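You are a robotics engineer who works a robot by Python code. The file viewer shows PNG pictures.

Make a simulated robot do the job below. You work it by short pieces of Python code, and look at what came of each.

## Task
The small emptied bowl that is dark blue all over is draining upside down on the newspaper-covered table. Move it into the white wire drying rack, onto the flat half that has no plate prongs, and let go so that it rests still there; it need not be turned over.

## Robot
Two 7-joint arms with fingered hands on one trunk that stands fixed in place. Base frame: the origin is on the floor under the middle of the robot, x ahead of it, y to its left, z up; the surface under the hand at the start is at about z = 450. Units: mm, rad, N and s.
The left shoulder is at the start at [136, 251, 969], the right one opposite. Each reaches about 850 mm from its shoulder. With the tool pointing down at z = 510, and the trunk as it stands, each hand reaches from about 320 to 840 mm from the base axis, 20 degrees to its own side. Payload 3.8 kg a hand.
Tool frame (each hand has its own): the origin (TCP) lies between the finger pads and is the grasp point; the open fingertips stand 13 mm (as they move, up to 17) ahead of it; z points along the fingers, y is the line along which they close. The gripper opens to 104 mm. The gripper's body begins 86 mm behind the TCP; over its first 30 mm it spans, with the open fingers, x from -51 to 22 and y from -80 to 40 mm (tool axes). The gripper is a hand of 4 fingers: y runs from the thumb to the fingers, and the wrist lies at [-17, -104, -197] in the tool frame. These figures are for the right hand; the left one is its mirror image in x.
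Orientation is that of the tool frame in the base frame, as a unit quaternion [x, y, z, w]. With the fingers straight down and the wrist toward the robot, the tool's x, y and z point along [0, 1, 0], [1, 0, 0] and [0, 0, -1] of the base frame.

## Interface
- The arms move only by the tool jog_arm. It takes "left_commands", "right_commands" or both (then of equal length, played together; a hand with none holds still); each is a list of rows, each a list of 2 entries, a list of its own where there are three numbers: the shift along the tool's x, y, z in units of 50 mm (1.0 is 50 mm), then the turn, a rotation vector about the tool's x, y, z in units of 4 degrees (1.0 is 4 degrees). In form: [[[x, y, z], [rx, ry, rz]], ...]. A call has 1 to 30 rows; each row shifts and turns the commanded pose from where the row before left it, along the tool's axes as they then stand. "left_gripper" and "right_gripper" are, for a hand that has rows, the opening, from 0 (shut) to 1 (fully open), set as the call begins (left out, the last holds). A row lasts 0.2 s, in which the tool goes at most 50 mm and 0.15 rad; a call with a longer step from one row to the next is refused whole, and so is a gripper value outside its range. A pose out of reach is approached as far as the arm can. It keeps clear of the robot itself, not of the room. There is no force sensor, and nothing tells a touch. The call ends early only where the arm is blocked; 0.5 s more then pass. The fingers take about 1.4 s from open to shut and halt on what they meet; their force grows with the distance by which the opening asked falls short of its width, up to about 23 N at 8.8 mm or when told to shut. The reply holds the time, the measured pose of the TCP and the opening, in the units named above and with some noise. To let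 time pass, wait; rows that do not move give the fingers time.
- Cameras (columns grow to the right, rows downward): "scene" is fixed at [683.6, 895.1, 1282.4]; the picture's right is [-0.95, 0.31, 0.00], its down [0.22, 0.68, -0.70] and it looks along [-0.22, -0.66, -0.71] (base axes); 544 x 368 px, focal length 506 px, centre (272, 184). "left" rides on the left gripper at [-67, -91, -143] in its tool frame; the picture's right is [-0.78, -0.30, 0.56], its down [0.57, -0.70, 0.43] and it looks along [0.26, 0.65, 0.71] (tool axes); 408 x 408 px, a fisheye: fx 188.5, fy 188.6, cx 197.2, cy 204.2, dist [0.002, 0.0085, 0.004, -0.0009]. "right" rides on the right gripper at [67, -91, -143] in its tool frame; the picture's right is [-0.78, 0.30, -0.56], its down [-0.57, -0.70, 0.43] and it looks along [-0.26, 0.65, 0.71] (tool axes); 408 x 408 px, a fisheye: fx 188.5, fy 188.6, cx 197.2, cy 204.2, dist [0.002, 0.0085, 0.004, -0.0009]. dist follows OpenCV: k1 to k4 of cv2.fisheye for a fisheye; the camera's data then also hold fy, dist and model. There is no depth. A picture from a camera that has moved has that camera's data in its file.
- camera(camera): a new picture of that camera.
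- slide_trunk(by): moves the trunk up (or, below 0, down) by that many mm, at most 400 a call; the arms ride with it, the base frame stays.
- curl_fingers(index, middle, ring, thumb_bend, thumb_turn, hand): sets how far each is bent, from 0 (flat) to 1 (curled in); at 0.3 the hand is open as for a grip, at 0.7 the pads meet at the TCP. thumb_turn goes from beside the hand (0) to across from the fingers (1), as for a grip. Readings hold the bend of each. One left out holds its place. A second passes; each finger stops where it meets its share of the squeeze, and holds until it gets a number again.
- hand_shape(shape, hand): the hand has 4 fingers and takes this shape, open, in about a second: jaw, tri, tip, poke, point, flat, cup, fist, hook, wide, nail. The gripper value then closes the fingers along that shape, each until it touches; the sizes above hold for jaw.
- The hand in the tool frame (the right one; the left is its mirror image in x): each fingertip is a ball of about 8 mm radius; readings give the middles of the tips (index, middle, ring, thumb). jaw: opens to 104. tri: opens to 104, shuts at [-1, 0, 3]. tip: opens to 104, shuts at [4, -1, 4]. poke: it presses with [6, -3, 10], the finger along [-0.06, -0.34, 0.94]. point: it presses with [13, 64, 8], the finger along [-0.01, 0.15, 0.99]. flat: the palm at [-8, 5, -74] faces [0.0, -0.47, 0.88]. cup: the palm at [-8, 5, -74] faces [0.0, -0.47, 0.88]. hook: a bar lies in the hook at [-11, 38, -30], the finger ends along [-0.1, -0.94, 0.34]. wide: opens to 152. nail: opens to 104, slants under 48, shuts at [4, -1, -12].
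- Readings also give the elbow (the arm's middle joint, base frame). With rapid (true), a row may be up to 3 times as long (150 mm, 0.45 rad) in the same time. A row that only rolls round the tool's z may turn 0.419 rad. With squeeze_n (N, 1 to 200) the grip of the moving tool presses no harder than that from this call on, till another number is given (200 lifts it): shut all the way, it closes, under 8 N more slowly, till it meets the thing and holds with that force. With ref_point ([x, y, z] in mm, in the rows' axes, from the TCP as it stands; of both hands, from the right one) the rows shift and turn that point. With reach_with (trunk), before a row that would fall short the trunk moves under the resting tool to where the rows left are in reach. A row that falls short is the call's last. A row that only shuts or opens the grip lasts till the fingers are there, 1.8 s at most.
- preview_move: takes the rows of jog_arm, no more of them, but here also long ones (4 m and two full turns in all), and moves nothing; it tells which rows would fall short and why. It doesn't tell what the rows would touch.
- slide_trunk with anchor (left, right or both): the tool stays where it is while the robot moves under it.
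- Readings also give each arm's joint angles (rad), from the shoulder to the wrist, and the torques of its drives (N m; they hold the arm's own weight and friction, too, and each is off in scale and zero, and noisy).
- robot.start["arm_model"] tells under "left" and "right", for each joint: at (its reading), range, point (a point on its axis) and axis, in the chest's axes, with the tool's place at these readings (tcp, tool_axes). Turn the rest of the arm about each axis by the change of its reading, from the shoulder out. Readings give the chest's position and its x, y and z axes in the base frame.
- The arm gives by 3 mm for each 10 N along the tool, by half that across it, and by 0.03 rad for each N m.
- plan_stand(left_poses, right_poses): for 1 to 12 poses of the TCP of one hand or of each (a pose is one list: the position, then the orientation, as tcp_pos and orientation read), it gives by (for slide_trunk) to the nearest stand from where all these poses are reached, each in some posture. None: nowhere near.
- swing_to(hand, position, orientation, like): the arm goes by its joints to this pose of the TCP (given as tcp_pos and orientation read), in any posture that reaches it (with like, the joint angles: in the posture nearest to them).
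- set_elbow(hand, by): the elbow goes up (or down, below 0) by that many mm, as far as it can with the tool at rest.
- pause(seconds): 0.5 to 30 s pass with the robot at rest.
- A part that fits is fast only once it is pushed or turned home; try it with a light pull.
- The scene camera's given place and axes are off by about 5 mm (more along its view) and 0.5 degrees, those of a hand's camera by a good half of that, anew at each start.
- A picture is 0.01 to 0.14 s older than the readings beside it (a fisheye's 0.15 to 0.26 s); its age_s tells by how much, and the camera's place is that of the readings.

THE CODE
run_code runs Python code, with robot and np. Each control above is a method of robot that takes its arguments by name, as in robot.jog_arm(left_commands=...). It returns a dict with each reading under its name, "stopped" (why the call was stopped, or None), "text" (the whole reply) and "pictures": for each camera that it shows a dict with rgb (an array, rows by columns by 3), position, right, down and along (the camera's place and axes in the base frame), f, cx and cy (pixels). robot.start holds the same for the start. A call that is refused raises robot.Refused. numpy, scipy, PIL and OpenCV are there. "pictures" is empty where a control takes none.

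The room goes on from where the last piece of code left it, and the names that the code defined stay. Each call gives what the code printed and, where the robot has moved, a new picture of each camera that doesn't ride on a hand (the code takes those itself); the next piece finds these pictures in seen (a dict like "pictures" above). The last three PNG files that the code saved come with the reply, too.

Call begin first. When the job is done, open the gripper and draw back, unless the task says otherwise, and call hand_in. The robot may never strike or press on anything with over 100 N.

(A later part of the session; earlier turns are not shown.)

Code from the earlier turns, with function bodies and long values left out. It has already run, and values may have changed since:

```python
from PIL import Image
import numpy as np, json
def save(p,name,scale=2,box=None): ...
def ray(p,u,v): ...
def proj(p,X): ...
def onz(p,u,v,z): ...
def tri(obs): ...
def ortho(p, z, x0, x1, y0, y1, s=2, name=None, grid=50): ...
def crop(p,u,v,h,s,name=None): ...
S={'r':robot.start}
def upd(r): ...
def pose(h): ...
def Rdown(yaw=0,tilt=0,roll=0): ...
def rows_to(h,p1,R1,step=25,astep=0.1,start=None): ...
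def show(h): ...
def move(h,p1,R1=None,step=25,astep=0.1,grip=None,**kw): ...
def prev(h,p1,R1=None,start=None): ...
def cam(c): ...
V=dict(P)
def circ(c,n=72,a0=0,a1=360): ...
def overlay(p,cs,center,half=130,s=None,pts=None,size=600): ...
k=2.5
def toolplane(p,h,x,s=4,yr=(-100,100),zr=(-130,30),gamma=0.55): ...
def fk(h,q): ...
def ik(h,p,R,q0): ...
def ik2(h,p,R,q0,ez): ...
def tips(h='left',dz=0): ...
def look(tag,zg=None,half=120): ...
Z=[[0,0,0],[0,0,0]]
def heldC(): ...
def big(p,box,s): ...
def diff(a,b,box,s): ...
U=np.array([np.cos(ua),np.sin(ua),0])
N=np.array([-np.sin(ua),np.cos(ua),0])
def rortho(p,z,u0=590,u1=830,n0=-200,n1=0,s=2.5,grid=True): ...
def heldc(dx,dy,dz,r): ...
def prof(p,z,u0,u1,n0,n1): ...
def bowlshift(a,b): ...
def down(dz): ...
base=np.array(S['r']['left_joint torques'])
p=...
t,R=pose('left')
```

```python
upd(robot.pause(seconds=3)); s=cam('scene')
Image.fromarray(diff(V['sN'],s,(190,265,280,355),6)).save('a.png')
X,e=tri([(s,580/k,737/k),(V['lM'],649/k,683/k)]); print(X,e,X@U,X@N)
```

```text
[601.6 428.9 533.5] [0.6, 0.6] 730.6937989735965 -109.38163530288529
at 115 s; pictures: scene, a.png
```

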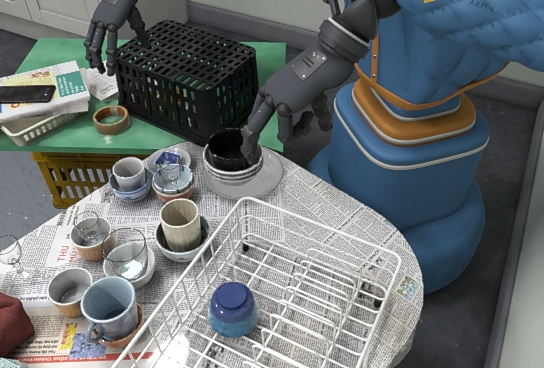

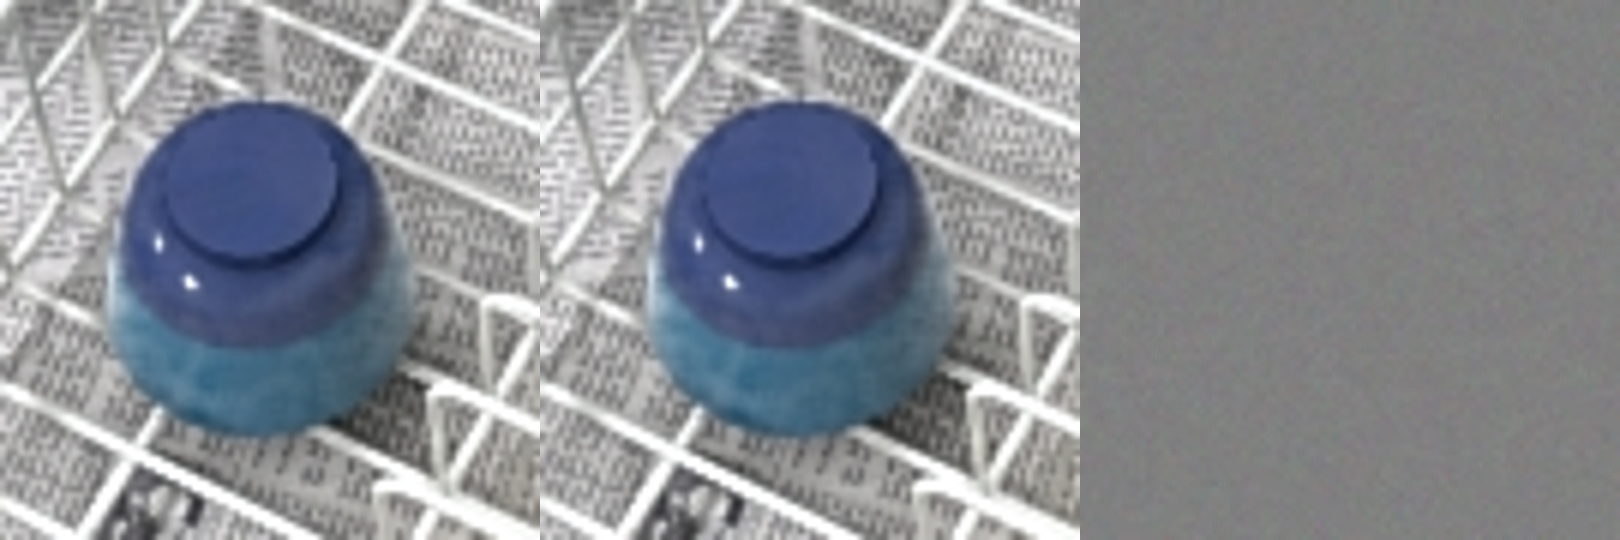

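Request:
hand_in()

```text
Handed in.
```

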